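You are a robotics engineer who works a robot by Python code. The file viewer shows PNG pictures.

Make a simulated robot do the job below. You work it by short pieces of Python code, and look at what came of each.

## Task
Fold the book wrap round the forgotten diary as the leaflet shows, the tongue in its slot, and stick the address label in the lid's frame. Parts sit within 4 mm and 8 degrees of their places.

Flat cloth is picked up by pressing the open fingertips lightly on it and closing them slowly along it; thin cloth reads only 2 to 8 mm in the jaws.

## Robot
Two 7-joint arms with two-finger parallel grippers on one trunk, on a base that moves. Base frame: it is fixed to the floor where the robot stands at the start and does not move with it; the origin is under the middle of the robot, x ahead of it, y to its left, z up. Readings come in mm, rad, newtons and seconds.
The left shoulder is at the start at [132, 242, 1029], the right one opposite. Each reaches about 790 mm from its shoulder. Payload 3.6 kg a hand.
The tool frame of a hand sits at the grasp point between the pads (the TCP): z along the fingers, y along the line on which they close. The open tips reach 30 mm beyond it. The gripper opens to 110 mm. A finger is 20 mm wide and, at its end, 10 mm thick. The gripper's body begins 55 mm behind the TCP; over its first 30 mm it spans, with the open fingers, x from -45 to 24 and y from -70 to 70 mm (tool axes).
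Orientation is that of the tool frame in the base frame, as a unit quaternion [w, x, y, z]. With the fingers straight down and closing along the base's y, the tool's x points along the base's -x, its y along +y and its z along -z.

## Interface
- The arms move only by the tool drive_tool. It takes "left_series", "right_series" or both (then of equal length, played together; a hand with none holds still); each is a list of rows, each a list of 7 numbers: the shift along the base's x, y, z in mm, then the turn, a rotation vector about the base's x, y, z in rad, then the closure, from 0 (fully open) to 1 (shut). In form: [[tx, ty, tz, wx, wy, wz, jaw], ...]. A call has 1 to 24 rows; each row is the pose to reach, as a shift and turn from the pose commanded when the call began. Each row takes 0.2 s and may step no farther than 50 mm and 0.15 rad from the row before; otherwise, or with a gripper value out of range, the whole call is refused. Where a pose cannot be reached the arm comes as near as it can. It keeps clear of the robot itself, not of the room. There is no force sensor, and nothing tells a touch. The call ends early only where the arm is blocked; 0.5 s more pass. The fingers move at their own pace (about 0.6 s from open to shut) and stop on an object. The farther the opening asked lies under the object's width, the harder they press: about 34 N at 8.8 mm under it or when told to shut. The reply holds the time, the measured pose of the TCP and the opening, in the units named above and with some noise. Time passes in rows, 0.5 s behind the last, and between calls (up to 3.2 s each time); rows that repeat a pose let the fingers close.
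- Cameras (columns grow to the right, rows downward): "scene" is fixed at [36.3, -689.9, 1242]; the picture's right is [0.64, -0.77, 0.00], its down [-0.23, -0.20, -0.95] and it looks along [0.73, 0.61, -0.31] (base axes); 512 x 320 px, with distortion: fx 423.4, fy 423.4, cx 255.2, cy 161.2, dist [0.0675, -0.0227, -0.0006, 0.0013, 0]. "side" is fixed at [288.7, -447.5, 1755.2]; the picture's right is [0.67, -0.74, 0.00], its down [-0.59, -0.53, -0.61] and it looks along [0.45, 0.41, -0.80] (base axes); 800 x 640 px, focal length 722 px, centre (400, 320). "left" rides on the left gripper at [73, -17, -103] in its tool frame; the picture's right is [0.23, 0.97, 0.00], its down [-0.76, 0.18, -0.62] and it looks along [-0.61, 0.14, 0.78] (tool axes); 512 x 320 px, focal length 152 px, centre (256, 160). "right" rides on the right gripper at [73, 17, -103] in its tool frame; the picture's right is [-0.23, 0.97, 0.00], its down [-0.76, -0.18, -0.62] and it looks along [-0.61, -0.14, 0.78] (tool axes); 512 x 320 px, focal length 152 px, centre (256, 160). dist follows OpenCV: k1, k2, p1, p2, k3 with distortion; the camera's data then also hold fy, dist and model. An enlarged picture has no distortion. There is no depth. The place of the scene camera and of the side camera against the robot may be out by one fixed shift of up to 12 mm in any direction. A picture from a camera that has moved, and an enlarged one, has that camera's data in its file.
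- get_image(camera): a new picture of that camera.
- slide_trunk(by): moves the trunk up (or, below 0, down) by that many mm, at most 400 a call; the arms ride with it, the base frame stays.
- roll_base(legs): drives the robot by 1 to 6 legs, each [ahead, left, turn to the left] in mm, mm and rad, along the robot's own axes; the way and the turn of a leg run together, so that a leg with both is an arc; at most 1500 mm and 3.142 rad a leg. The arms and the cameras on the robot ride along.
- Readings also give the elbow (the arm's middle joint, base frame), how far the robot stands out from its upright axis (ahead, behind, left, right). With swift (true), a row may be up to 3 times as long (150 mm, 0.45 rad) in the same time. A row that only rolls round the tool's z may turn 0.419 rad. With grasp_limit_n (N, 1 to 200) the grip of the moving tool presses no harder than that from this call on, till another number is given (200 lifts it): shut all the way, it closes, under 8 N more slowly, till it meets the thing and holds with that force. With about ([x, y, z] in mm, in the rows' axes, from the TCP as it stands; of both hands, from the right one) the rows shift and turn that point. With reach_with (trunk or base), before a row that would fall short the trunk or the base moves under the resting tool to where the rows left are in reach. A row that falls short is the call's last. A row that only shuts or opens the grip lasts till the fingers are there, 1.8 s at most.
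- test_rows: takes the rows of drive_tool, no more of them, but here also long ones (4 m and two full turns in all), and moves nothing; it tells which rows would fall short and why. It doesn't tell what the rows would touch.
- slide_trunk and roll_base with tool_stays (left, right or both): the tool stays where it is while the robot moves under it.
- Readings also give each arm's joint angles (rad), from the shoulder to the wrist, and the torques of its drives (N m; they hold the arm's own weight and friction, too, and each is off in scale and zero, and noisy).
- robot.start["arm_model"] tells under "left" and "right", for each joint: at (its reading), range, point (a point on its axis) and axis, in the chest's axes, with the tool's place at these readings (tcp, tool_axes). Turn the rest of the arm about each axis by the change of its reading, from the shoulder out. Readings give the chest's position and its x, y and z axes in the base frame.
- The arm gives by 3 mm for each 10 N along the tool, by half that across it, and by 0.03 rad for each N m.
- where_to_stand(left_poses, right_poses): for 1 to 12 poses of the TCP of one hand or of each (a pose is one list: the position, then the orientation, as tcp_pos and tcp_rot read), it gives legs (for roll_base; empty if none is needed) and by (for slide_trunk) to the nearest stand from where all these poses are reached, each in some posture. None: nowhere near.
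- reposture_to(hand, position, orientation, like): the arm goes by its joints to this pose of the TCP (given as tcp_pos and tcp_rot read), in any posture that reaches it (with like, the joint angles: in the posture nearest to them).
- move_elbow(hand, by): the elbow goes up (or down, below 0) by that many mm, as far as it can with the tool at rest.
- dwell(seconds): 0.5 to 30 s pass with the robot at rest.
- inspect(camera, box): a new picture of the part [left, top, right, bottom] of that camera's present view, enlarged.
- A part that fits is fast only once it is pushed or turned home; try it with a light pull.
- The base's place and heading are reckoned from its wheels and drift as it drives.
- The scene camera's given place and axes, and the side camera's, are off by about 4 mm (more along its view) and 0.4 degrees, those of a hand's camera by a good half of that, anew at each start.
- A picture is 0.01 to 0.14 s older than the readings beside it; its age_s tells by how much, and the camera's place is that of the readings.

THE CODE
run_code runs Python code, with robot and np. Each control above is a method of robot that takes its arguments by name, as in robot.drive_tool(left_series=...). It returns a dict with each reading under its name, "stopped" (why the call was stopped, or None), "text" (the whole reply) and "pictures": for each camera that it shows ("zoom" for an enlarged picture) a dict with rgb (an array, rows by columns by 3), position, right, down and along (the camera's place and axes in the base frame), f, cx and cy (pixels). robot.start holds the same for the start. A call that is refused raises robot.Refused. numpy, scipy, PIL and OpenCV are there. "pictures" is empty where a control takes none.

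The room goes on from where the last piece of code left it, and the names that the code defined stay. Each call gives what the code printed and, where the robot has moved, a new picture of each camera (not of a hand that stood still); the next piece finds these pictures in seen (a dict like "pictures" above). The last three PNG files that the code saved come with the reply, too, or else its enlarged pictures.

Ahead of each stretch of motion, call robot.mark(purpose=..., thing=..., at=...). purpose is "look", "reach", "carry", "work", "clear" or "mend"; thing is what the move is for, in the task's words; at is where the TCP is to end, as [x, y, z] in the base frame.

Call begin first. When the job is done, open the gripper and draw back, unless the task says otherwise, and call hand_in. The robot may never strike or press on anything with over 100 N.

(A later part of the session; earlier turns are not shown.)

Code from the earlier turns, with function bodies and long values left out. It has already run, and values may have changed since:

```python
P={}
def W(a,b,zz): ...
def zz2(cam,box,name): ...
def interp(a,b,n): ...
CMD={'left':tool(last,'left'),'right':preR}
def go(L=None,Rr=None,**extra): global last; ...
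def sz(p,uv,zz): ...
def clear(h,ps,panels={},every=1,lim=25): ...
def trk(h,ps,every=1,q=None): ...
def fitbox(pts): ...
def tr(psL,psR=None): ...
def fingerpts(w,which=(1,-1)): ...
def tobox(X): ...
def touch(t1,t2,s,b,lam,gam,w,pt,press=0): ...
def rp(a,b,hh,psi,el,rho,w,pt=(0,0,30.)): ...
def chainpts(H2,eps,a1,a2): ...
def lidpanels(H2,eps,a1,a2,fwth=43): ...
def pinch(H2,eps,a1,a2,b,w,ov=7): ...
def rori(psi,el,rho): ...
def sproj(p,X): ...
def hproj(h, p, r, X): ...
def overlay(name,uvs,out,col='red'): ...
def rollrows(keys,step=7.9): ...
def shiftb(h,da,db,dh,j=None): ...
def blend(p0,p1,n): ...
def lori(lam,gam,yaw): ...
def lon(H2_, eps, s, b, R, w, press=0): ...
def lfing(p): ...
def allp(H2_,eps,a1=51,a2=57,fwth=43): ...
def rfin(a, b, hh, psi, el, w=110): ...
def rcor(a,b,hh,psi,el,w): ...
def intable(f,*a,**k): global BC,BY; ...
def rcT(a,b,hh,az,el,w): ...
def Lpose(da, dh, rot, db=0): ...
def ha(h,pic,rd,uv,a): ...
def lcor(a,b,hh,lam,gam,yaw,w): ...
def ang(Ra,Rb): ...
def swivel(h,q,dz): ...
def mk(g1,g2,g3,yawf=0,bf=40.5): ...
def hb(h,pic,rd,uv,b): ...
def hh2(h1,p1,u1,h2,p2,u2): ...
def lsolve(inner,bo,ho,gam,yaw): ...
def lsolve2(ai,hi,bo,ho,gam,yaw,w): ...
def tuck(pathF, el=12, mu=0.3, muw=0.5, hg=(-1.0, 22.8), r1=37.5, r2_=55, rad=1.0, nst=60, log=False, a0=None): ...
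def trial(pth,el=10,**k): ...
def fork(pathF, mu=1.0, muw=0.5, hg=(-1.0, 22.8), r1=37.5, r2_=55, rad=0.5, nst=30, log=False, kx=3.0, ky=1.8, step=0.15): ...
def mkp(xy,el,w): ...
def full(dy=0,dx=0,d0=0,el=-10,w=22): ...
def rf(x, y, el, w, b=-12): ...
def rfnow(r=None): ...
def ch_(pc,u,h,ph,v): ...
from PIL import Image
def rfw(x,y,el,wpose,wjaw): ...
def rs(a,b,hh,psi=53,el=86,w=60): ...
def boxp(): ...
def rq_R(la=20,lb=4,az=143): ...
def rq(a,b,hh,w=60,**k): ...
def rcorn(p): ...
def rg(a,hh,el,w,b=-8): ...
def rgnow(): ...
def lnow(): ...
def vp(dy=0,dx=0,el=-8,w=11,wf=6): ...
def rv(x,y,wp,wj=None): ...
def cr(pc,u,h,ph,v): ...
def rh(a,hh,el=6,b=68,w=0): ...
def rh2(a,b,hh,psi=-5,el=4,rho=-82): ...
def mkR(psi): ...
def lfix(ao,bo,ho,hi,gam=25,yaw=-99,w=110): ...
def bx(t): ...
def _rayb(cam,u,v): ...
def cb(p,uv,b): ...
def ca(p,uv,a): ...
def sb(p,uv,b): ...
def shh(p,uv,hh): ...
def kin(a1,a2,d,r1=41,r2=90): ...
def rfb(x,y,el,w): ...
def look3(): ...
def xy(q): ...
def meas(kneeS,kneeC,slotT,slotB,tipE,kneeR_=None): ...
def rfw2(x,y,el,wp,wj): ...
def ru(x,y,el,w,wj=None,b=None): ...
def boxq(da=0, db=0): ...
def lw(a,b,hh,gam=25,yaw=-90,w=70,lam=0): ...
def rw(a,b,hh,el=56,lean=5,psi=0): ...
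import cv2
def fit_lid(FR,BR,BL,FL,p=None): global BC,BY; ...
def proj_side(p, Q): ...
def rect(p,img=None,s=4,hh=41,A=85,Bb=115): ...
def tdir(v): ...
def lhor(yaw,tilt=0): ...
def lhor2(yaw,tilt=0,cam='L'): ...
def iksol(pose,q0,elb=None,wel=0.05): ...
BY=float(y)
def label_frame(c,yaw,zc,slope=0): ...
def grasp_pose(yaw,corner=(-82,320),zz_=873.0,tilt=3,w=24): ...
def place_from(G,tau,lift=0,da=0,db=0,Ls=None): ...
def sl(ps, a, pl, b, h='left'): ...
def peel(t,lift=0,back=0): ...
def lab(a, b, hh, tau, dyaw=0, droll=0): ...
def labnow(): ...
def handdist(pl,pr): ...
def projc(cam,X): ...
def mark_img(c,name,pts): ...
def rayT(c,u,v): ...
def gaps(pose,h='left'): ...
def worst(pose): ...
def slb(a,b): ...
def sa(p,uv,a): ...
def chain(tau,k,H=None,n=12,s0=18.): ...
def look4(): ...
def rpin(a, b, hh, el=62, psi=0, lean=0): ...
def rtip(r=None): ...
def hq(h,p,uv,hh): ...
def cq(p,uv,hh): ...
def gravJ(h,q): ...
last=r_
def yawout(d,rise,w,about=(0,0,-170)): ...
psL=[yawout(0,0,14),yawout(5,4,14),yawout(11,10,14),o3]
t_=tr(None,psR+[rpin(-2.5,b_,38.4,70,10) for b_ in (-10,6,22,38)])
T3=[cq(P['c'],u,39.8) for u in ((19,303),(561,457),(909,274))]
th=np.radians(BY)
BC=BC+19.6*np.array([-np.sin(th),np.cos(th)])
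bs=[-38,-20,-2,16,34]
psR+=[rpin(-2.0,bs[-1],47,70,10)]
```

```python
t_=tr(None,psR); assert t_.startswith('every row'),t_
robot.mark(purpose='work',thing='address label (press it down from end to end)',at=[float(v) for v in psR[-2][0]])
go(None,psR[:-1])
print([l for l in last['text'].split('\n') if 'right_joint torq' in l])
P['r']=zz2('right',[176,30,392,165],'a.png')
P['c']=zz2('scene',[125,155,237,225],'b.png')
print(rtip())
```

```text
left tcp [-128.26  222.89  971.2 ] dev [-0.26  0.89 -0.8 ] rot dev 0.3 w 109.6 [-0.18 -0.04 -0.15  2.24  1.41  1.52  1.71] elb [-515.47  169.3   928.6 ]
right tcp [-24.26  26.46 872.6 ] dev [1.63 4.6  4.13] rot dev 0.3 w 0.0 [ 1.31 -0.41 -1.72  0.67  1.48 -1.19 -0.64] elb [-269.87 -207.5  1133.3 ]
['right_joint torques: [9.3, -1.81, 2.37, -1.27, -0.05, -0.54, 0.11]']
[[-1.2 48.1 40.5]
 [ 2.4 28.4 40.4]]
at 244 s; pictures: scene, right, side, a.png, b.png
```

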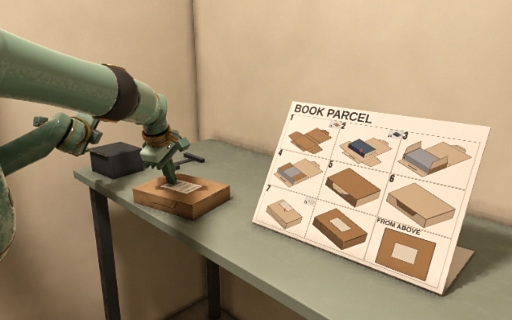

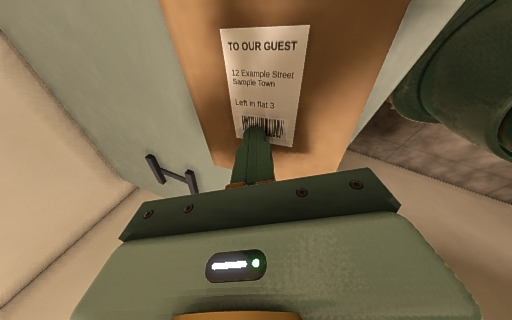

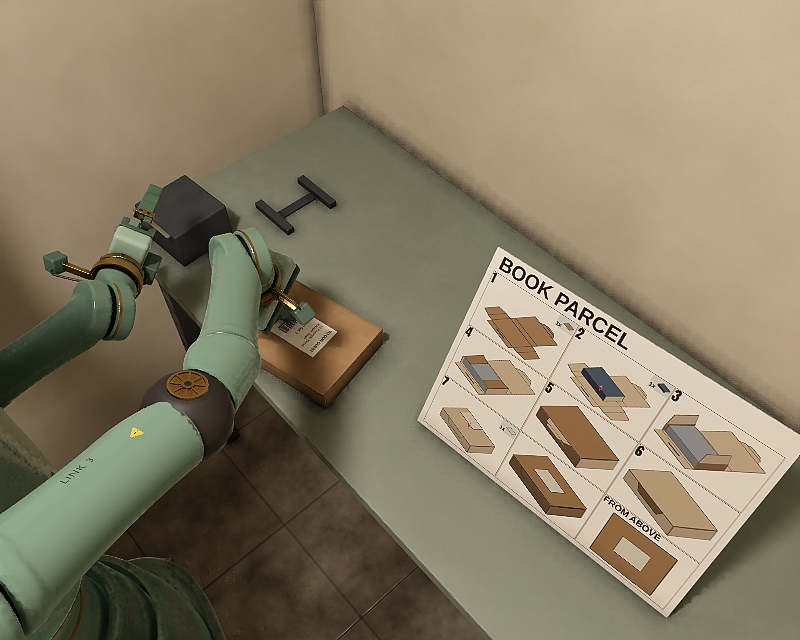

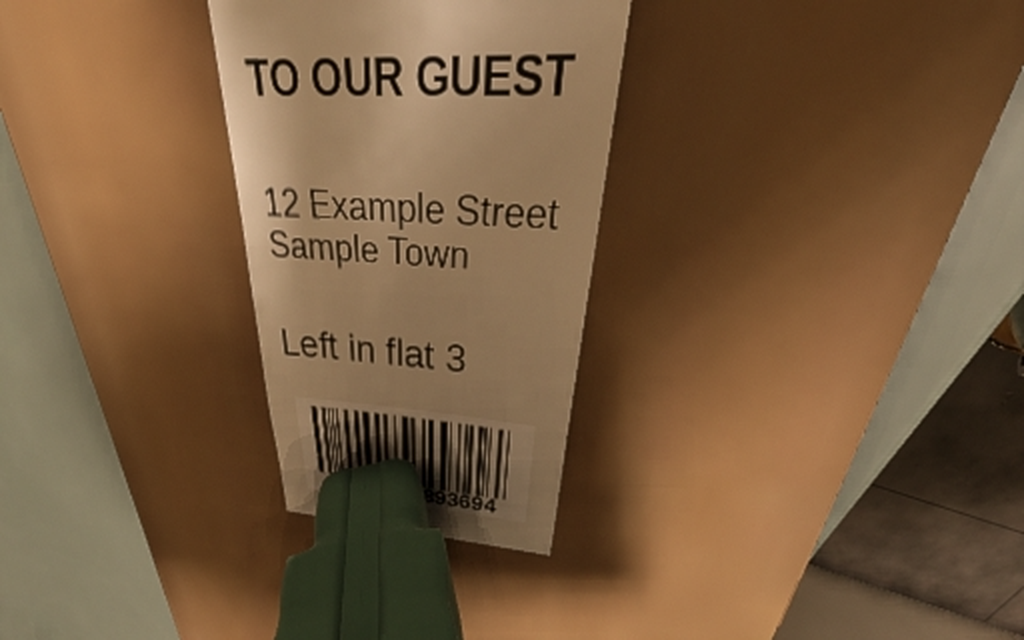

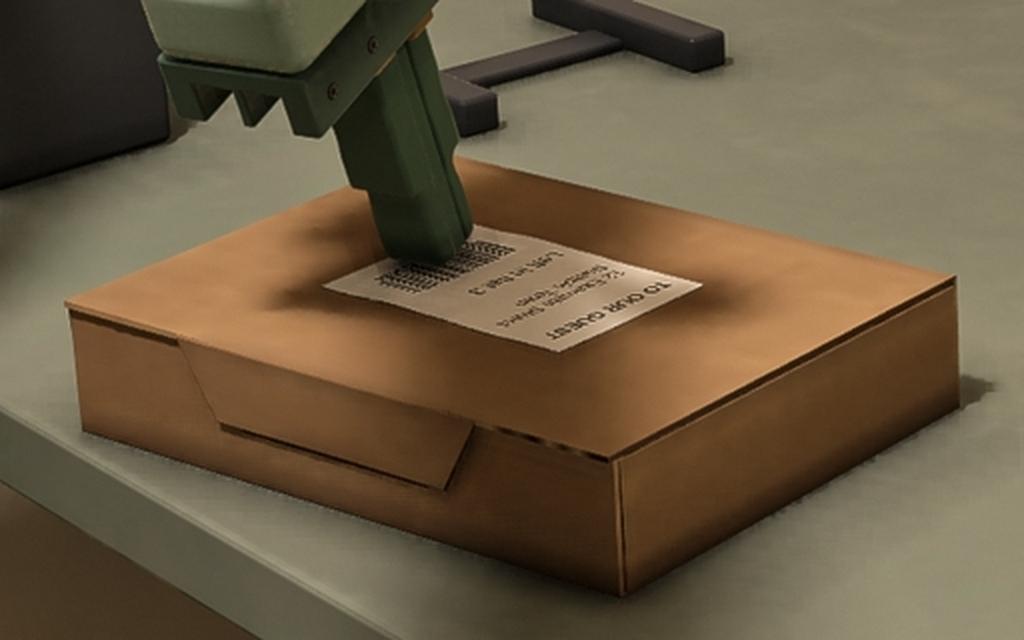

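```python
P['c']=zz2('scene',[158,176,206,206],'a.png'); Image.open('a.png').point(lambda v:min(255,int(255*(v/255)**0.7*1.1))).save('a.png')
P['r']=zz2('right',[180,15,340,155],'b.png'); Image.open('b.png').point(lambda v:min(255,int(255*(v/255)**0.7*1.1))).save('b.png')
P['s']=zz2('side',[262,300,352,372],'c.png'); Image.open('c.png').point(lambda v:min(255,int(255*(v/255)**0.7*1.1))).save('c.png')
```

```text
at 244 s; pictures: a.png, b.png, c.png
```

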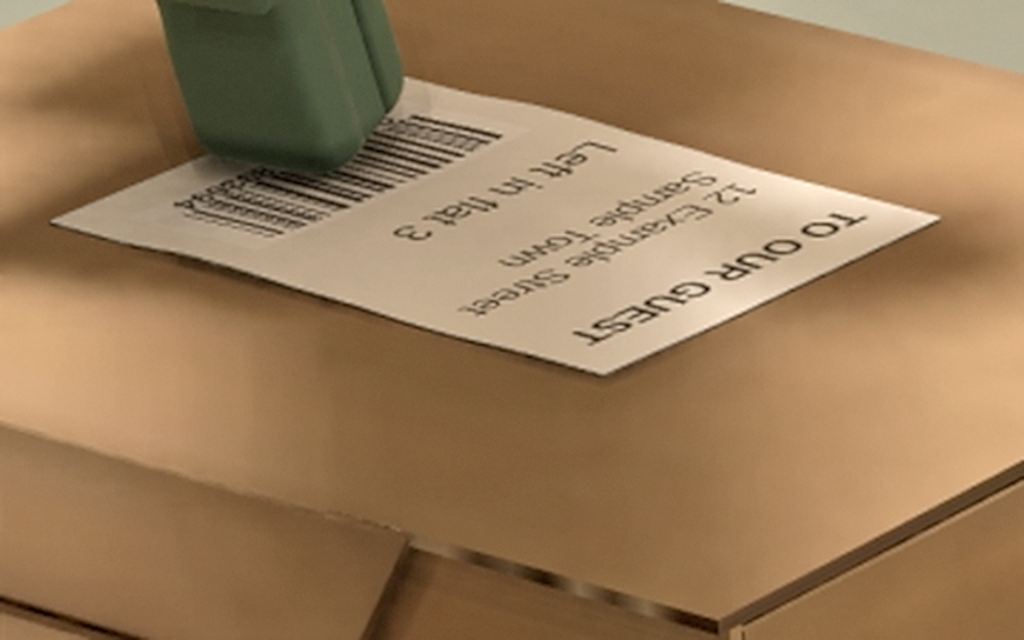

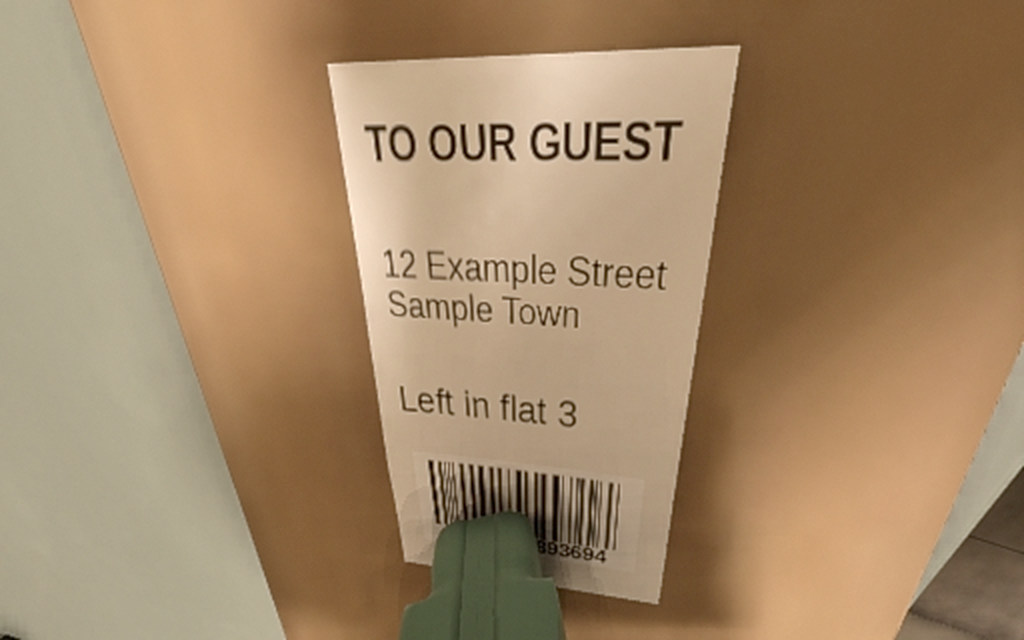

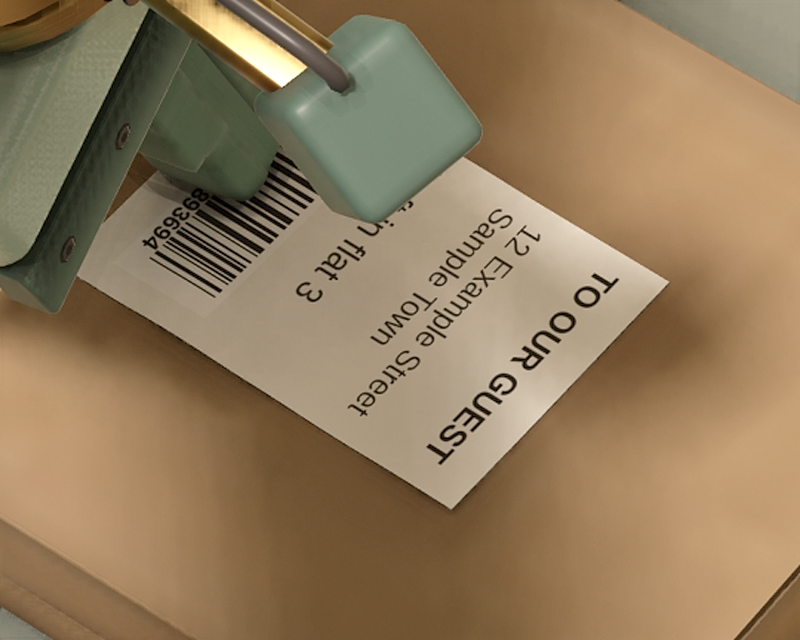

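```python
psR=[rpin(-2.0,33,46,70,10),rpin(-2.0,18,45,70,10),rpin(-2.0,18,35.5,70,10),rpin(-2.0,18,35.5,70,10)]
t_=tr(None,psR); assert t_.startswith('every row'),t_
robot.mark(purpose='work',thing='address label (press its small hump flat)',at=[float(v) for v in psR[-1][0]])
go(None,psR)
print([l for l in last['text'].split('\n') if 'right_joint torq' in l]); print(rtip())
P['c']=zz2('scene',[158,176,206,206],'a.png'); Image.open('a.png').point(lambda v:min(255,int(255*(v/255)**0.7*1.1))).save('a.png')
```

```text
left tcp [-128.35  222.78  971.4 ] dev [-0.35  0.78 -0.6 ] rot dev 0.3 w 109.6 [-0.18 -0.04 -0.15  2.24  1.41  1.52  1.71] elb [-515.47  169.3   928.6 ]
right tcp [-20.74   9.12 872.1 ] dev [1.54 2.85 4.43] rot dev 0.2 w 0.0 [ 1.32 -0.35 -1.71  0.74  1.47 -1.19 -0.64] elb [-265.41 -223.14 1129.7 ]
['right_joint torques: [7.53, -2.84, 2.28, -0.11, 0.36, -0.5, 0.18]']
[[-1.6 30.4 40. ]
 [ 1.9 10.7 39.9]]
at 245 s; pictures: scene, right, side, a.png
```

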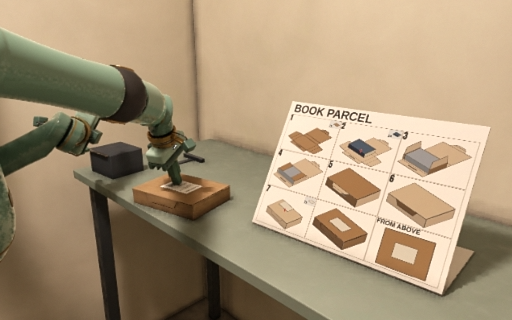

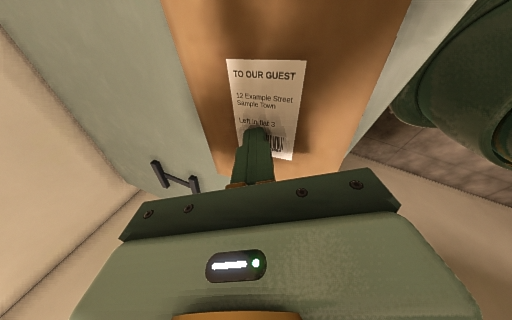

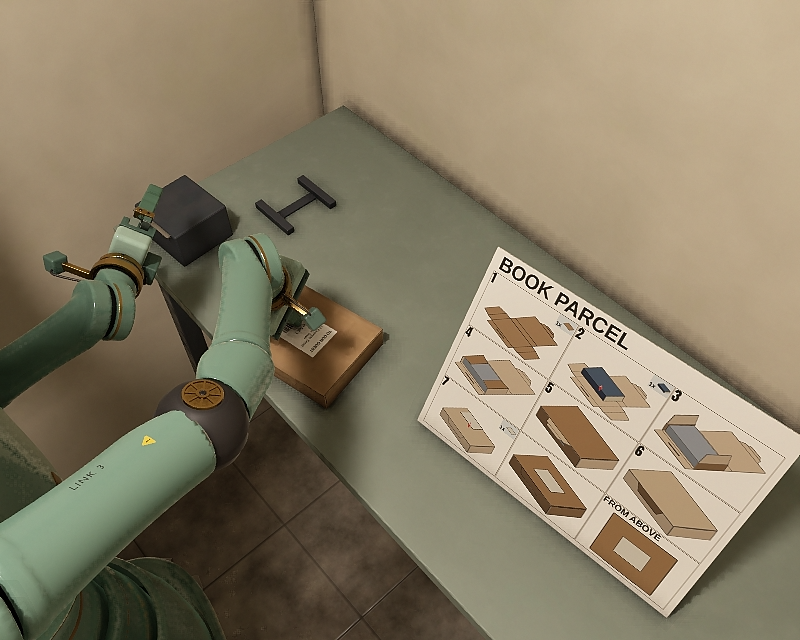

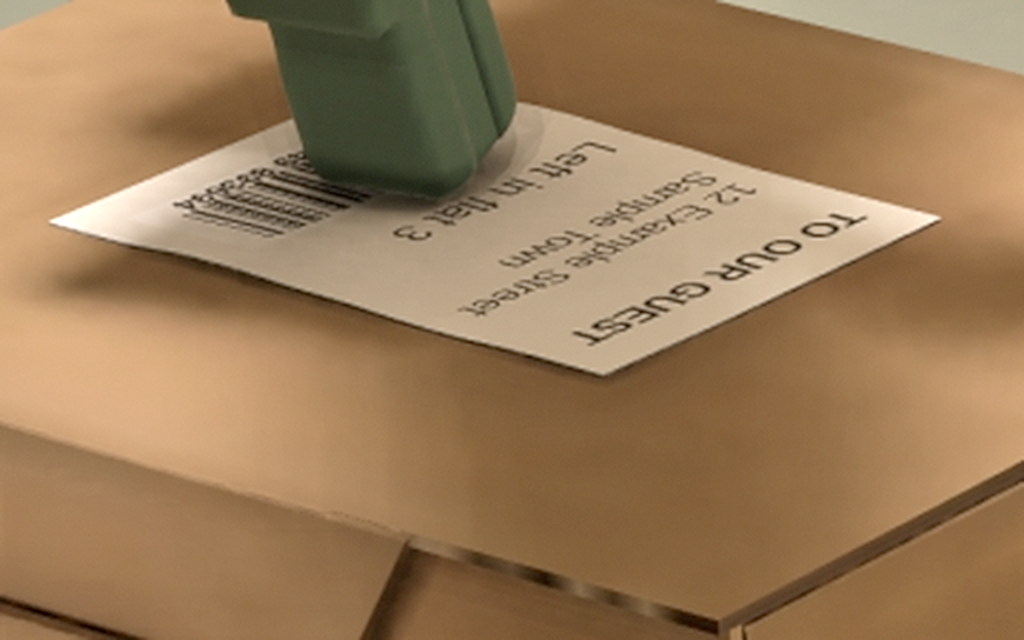

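```python
R0=(*CMD['right'],1.0); Rup=rpin(-4,14,66,70,10)
Rq_=rpin(0,0,0,60,0)[1]; Rend=(W(-135,-265,975),Rq_,0.0)
psR=[Rup]; N=8
for i,(p,R) in enumerate(interp(Rup,Rend,N)):
    s_=(i+1)/N; psR.append((p+np.array([0,0,22*np.sin(np.pi*s_)]),R,1-min(1,s_*1.1)**1.5))
t_=tr(None,psR); print(t_); q=trk('right',psR,every=2); clear('right',psR,boxq(),lim=45)
```

```text
every row is in reach
r 0 err 0.0 [ 1.38 -0.28 -1.7   0.88  1.5  -1.27 -0.54] elb [-258.69 -243.8  1143.57] wr [ -83.17  -23.49 1076.75]
r 2 err 0.0 [ 1.48  0.03 -1.72  1.39  1.46 -1.34 -0.26] elb [-250.32 -341.27 1167.53] wr [-119.55  -89.83 1108.51]
r 4 err 0.0 [ 1.54  0.28 -1.74  1.72  1.41 -1.37 -0.11] elb [-267.24 -417.04 1186.57] wr [-155.76 -155.76 1130.82]
r 6 err 0.0 [ 1.56  0.52 -1.75  1.97  1.34 -1.37 -0.05] elb [-302.83 -482.85 1195.19] wr [-191.79 -221.28 1139.91]
r 8 err 0.0 [ 1.55  0.76 -1.75  2.14  1.24 -1.33 -0.07] elb [-356.03 -539.43 1196.9 ] wr [-227.59 -286.4  1139.58]
0 [-23.33   1.92 898.17] f+/diary 32 f+/box 26 f-/diary 35 f-/box 29
1 [-37.29 -31.45 916.19] f+/box 43
2 [-51.25 -64.81 932.93] 
3 [-65.21 -98.18 947.3 ] 
4 [ -79.17 -131.54  958.58] 
5 [ -93.12 -164.91  966.51] 
6 [-107.08 -198.27  971.35] 
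7 [-121.04 -231.64  973.81] 
8 [-135. -265.  975.]
at 245 s; pictures: scene, side
```

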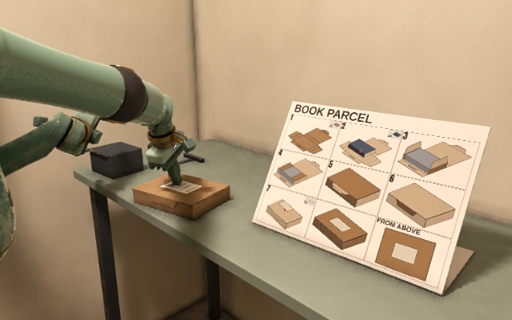

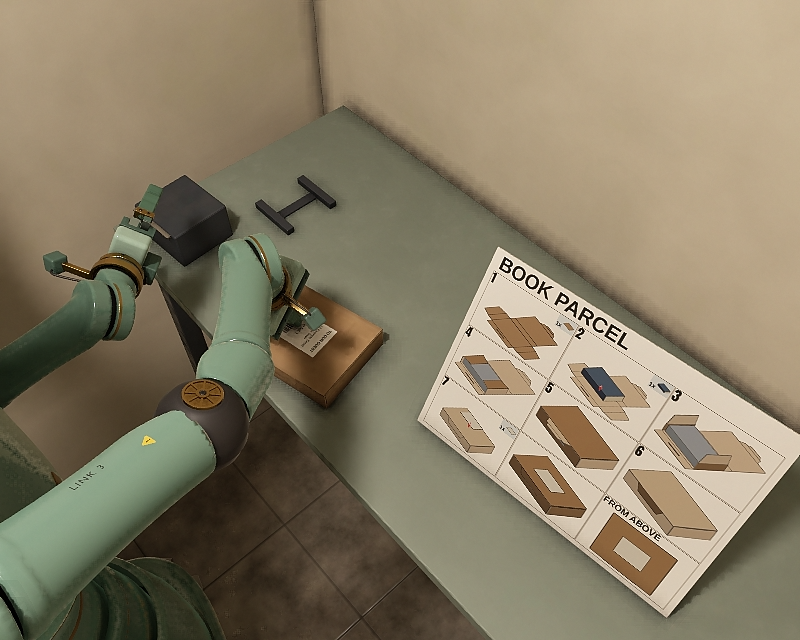

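```python
assert t_.startswith('every row')
robot.mark(purpose='clear',thing='parcel',at=[float(v) for v in psR[-1][0]])
go(None,psR)
print([l for l in last['text'].split('\n') if 'torq' in l])
P['s']=zz2('side',[210,255,400,415],'a.png')
P['c']=zz2('scene',[125,155,237,225],'b.png')
```

```text
left tcp [-126.72  223.55  970.2 ] dev [ 1.28  1.55 -1.8 ] rot dev 0.3 w 109.6 [-0.18 -0.04 -0.15  2.24  1.41  1.52  1.71] elb [-515.47  169.3   928.6 ]
right tcp [-132.74 -262.09  973.9 ] dev [ 2.26  2.91 -1.1 ] rot dev 0.4 w 110.3 [ 1.51  0.76 -1.72  2.14  1.24 -1.35 -0.09] elb [-352.76 -539.45 1188.9 ]
['left_joint torques: [3.49, -1.52, -0.92, 3.68, -0.86, -0.65, -0.05]', 'right_joint torques: [12.0, -0.35, 7.67, -0.51, -0.35, -0.16, 0.08]']
at 248 s; pictures: scene, right, side, a.png, b.png
```

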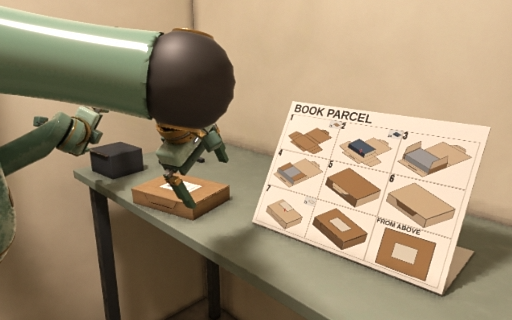

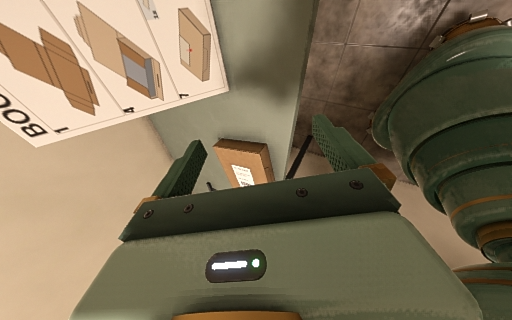

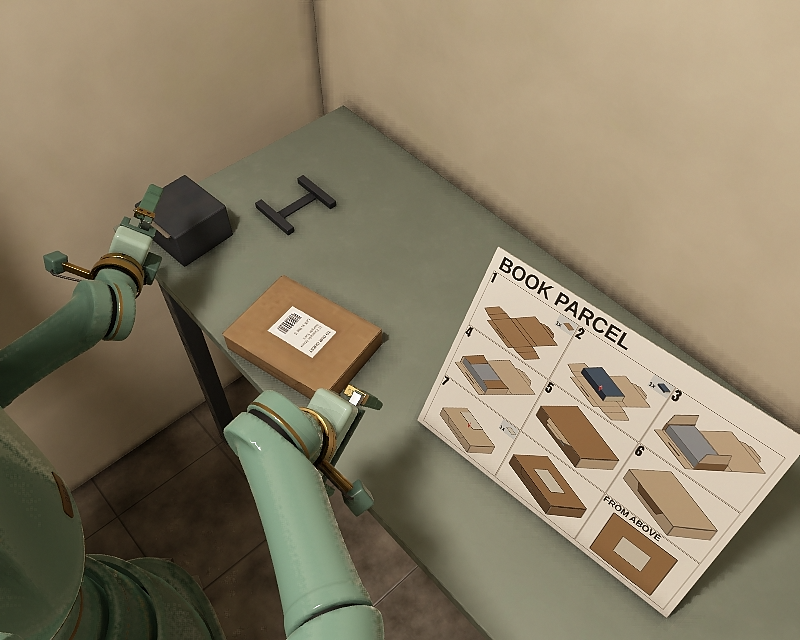

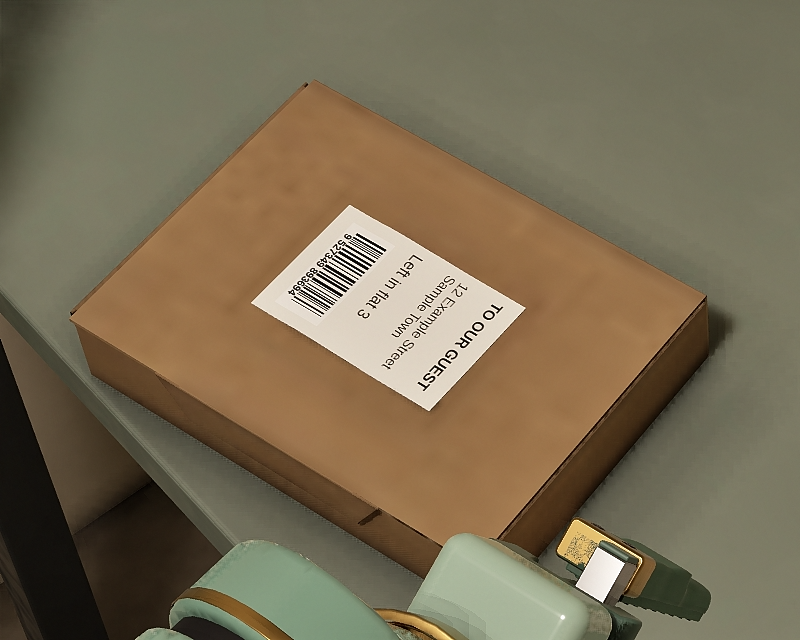

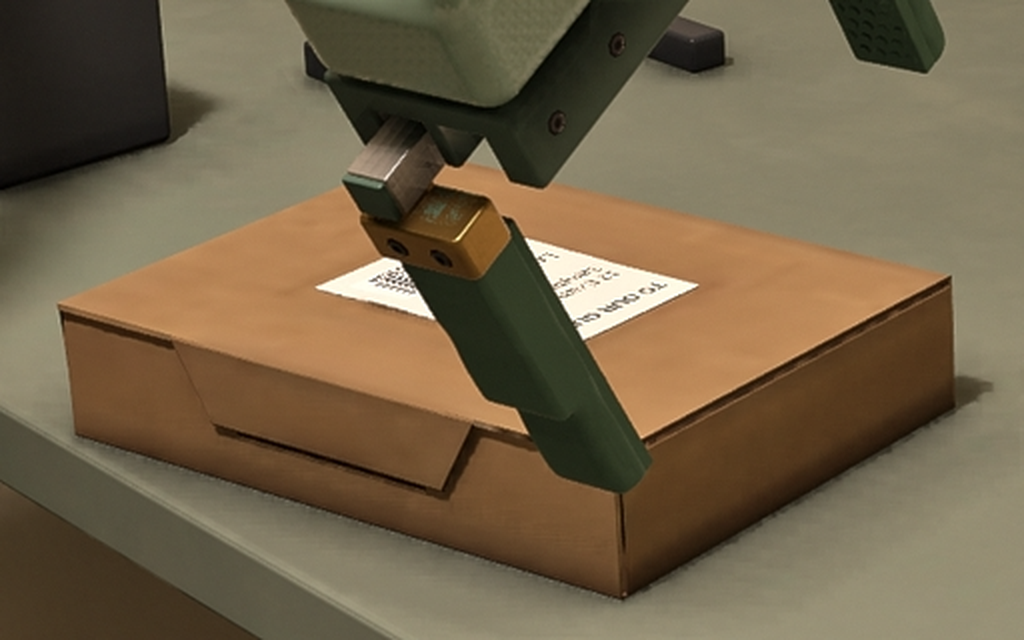

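```python
T3=[sz(P['s'],u,841.0) for u in ((706,296),(314,80),(72,320))]
c,y=fitbox(list(zip(T3,[(74.3,-99.3),(74.3,99.3),(-74.3,99.3)]))); BC=c; BY=float(y); print(BC,BY)
Lb=np.array([shh(P['s'],u,41.5) for u in ((349,205),(251,303),(430,411),(526,308))]); print(Lb,'centre',Lb.mean(0)[:2])
d_=(Lb[0]+Lb[1]-Lb[2]-Lb[3])/2; print('yaw',np.degrees(np.arctan2(-d_[0],d_[1])))
def walls():
    P['w1']=zz2('side',[215,325,255,357],'a.png'); P['w2']=zz2('side',[360,315,400,347],'b.png')
walls(); A0=(P['w1']['rgb'].copy(),P['w2']['rgb'].copy())
M_=np.mean([rect(robot.inspect(camera='side',box=[210,255,400,415])['pictures']['zoom']) for i in range(4)],0); Image.fromarray(np.clip((M_-60)*2.2,0,255).astype('u1')).save('c.png')
```

```text
res [[0.4, -0.1], [0.0, -0.3], [-0.4, 0.4]]
[-14.5   -8.41] 13.766555860929643
[[ 30.7  45.3  41.5]
 [-28.9  46.1  41.5]
 [-29.9 -43.4  41.5]
 [ 29.4 -44.4  41.5]] centre [0.33 0.9 ]
yaw -0.7353407222283944
at 248 s; pictures: a.png, b.png, c.png
```

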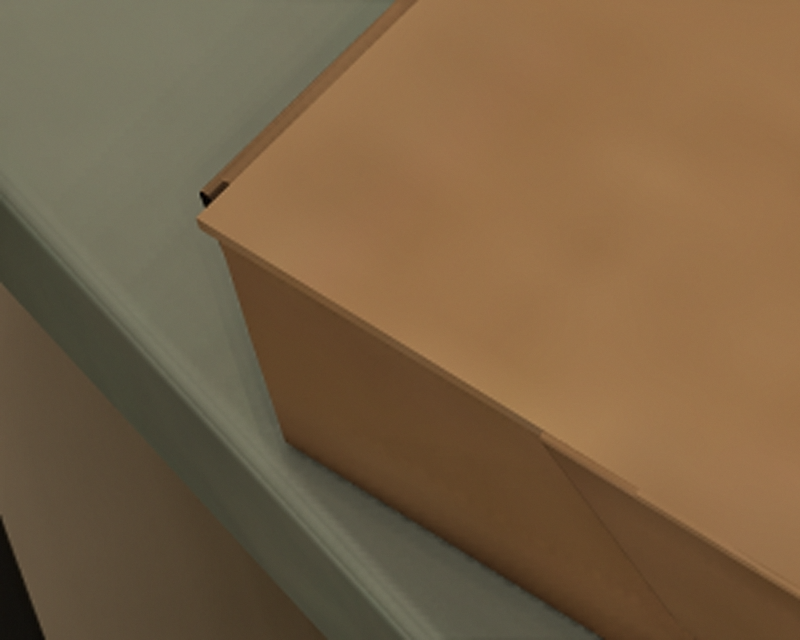

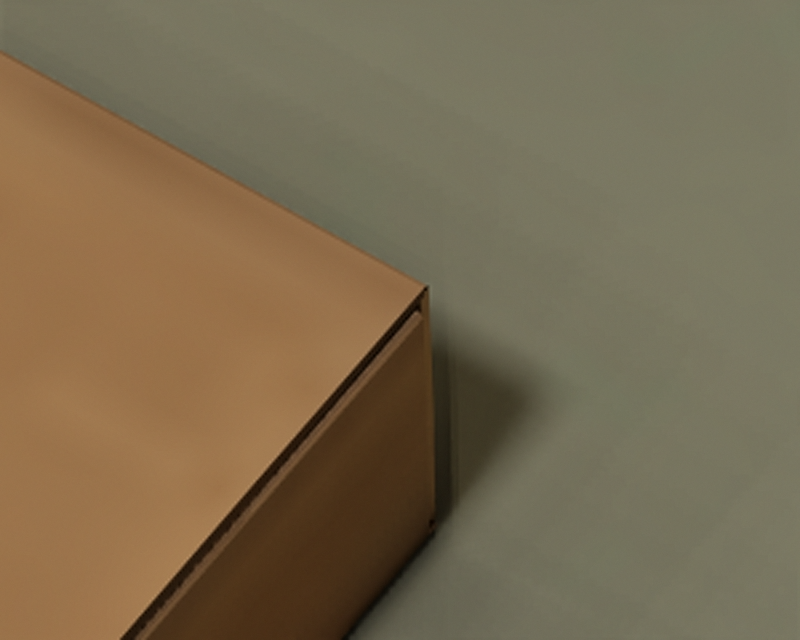

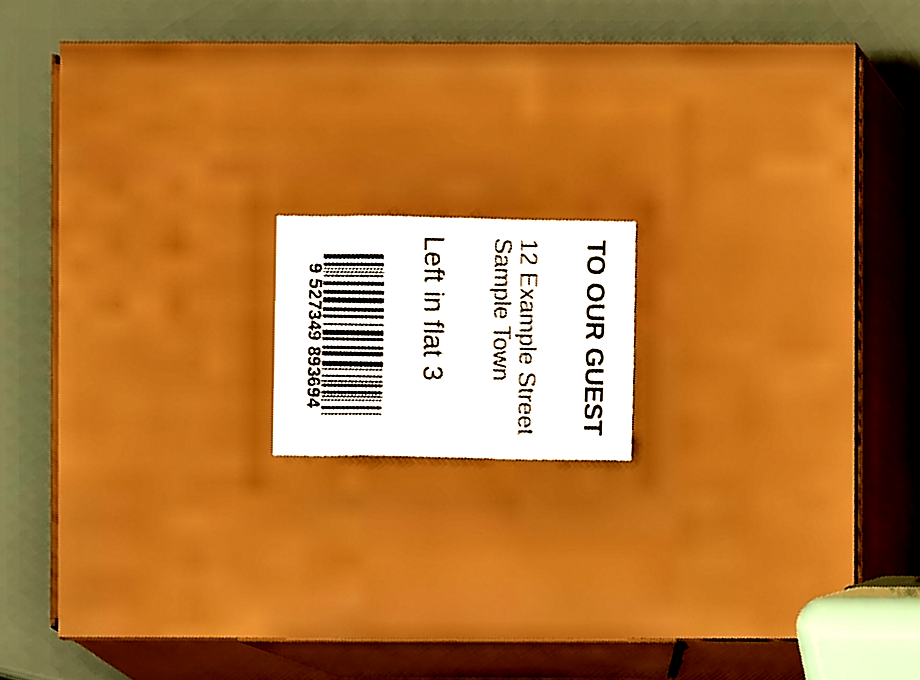

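```python
print('left wall top',shh(P['w1'],(200,193),37.8),'left foot',shh(P['w1'],(287,440),1),'right top',shh(P['w2'],(421,318),38),'right foot',shh(P['w2'],(433,533),1))
r_=robot.dwell(seconds=8); last=r_
walls()
for k,a_ in zip(('w1','w2'),A0):
    d=np.abs(cv2.GaussianBlur(P[k]['rgb'].astype('f4'),(0,0),2)-cv2.GaussianBlur(a_.astype('f4'),(0,0),2)).mean(2); print(k,round(float(d.max()),1),round(float(d.mean()),2))
P['c']=zz2('scene',[125,155,237,225],'c.png')
```

```text
left wall top [-70.2 104.1  37.8] left foot [-72.1 100.2   1. ] right top [ 72.6 -99.6  38. ] right foot [ 73.1 -99.9   1. ]
w1 1.5 0.26
w2 0.9 0.21
at 256 s; pictures: scene, side, a.png, b.png, c.png
```

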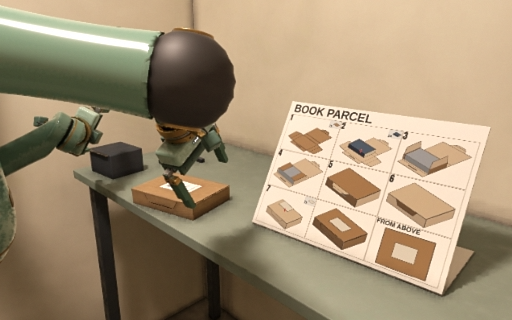

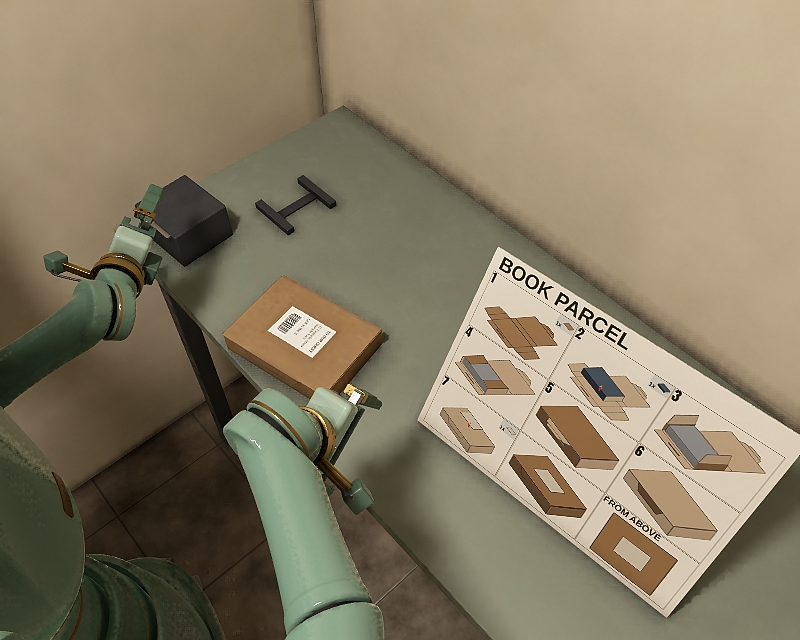

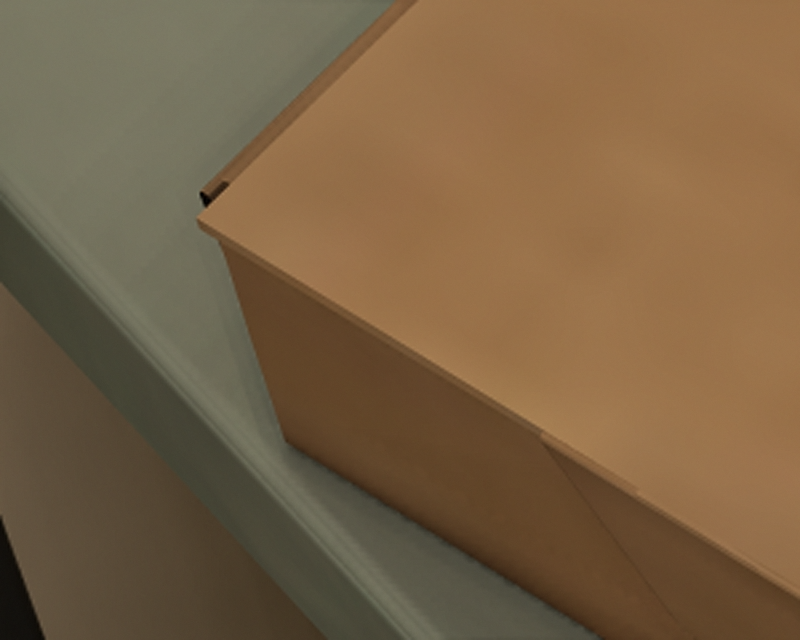

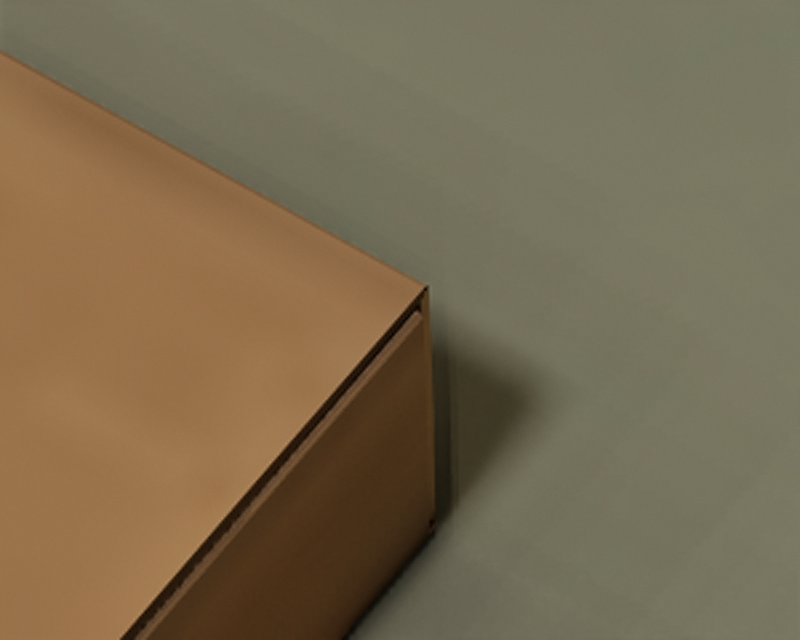

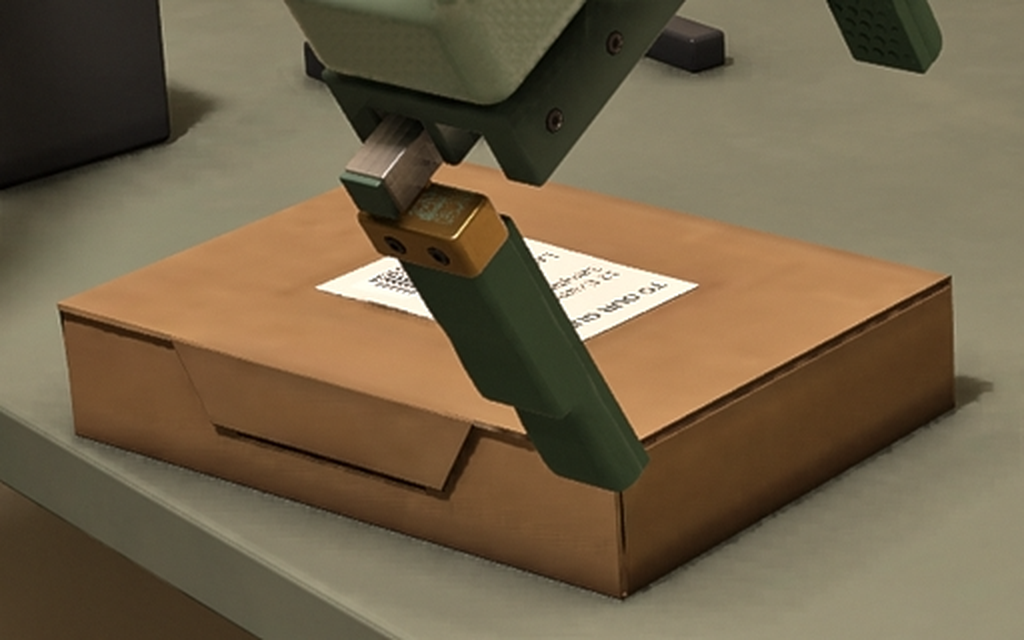

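```python
P['c2']=zz2('scene',[122,182,154,202],'a.png'); Image.open('a.png').point(lambda v:min(255,int(255*(v/255)**0.6*1.1))).save('a.png')
P['w3']=zz2('side',[265,262,305,294],'b.png')
print(shh(P['w1'],(197,222),40.3),[sa(P['w1'],(200,193),a_).tolist() for a_ in (-70.5,-71,-71.5,-72)])
```

```text
[-74.1 100.3  40.3] [[-70.5, 103.7, 38.5], [-71.0, 102.9, 39.6], [-71.5, 102.2, 40.7], [-72.0, 101.4, 41.9]]
at 256 s; pictures: a.png, b.png
```

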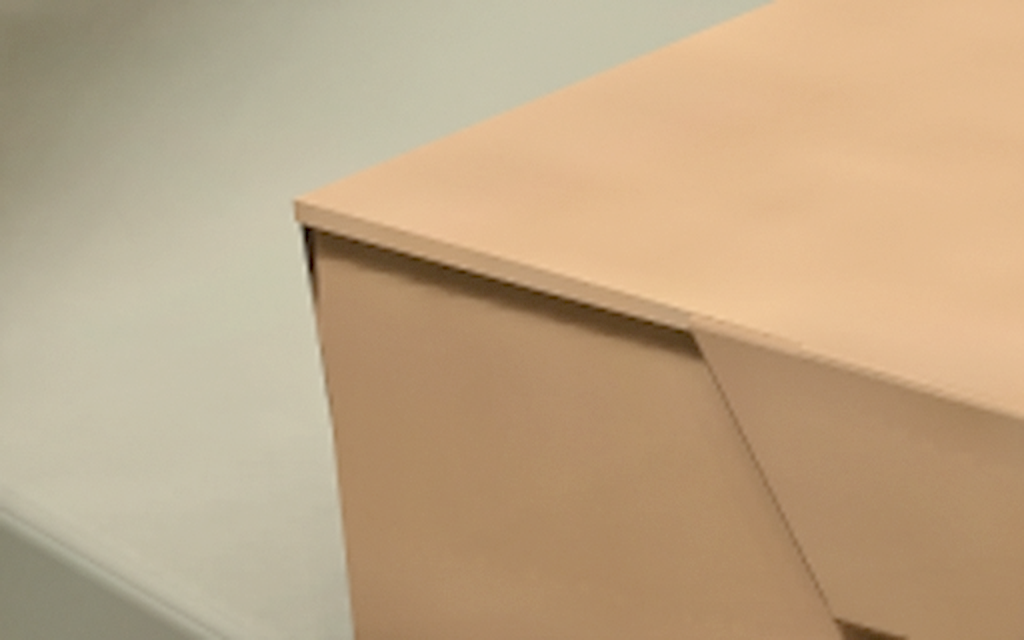

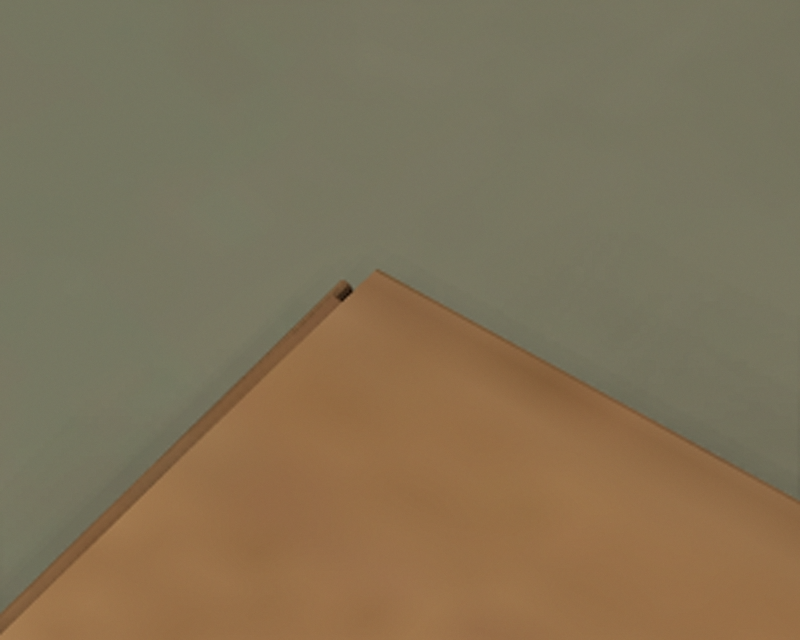

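```python
ims={k:robot.get_image(camera=k)['pictures'][k] for k in ('side','scene','right','left')}
for k,c in ims.items(): print(k,[projc(c,W(*x)).tolist() for x in ((-418,325,990),(-372,338,946))])
Image.fromarray(ims['side']['rgb']).save('a.png')
```

```text
side [[-76.0, 281.0, 1004.0], [-32.0, 279.0, 1064.0]]
scene [[-43.0, 136.0, 1007.0], [-18.0, 149.0, 1060.0]]
right [[346.0, 340.0, 432.0], [330.0, 310.0, 484.0]]
left [[348.0, 325.0, -135.0], [474.0, 461.0, -76.0]]
at 256 s; pictures: a.png
```

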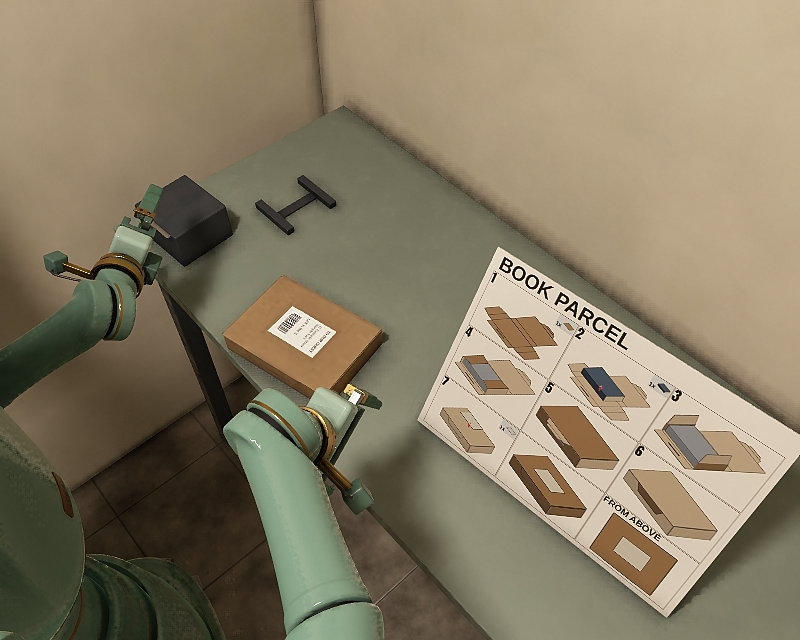

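Request:
hand_in()

```text
Handed in.
```

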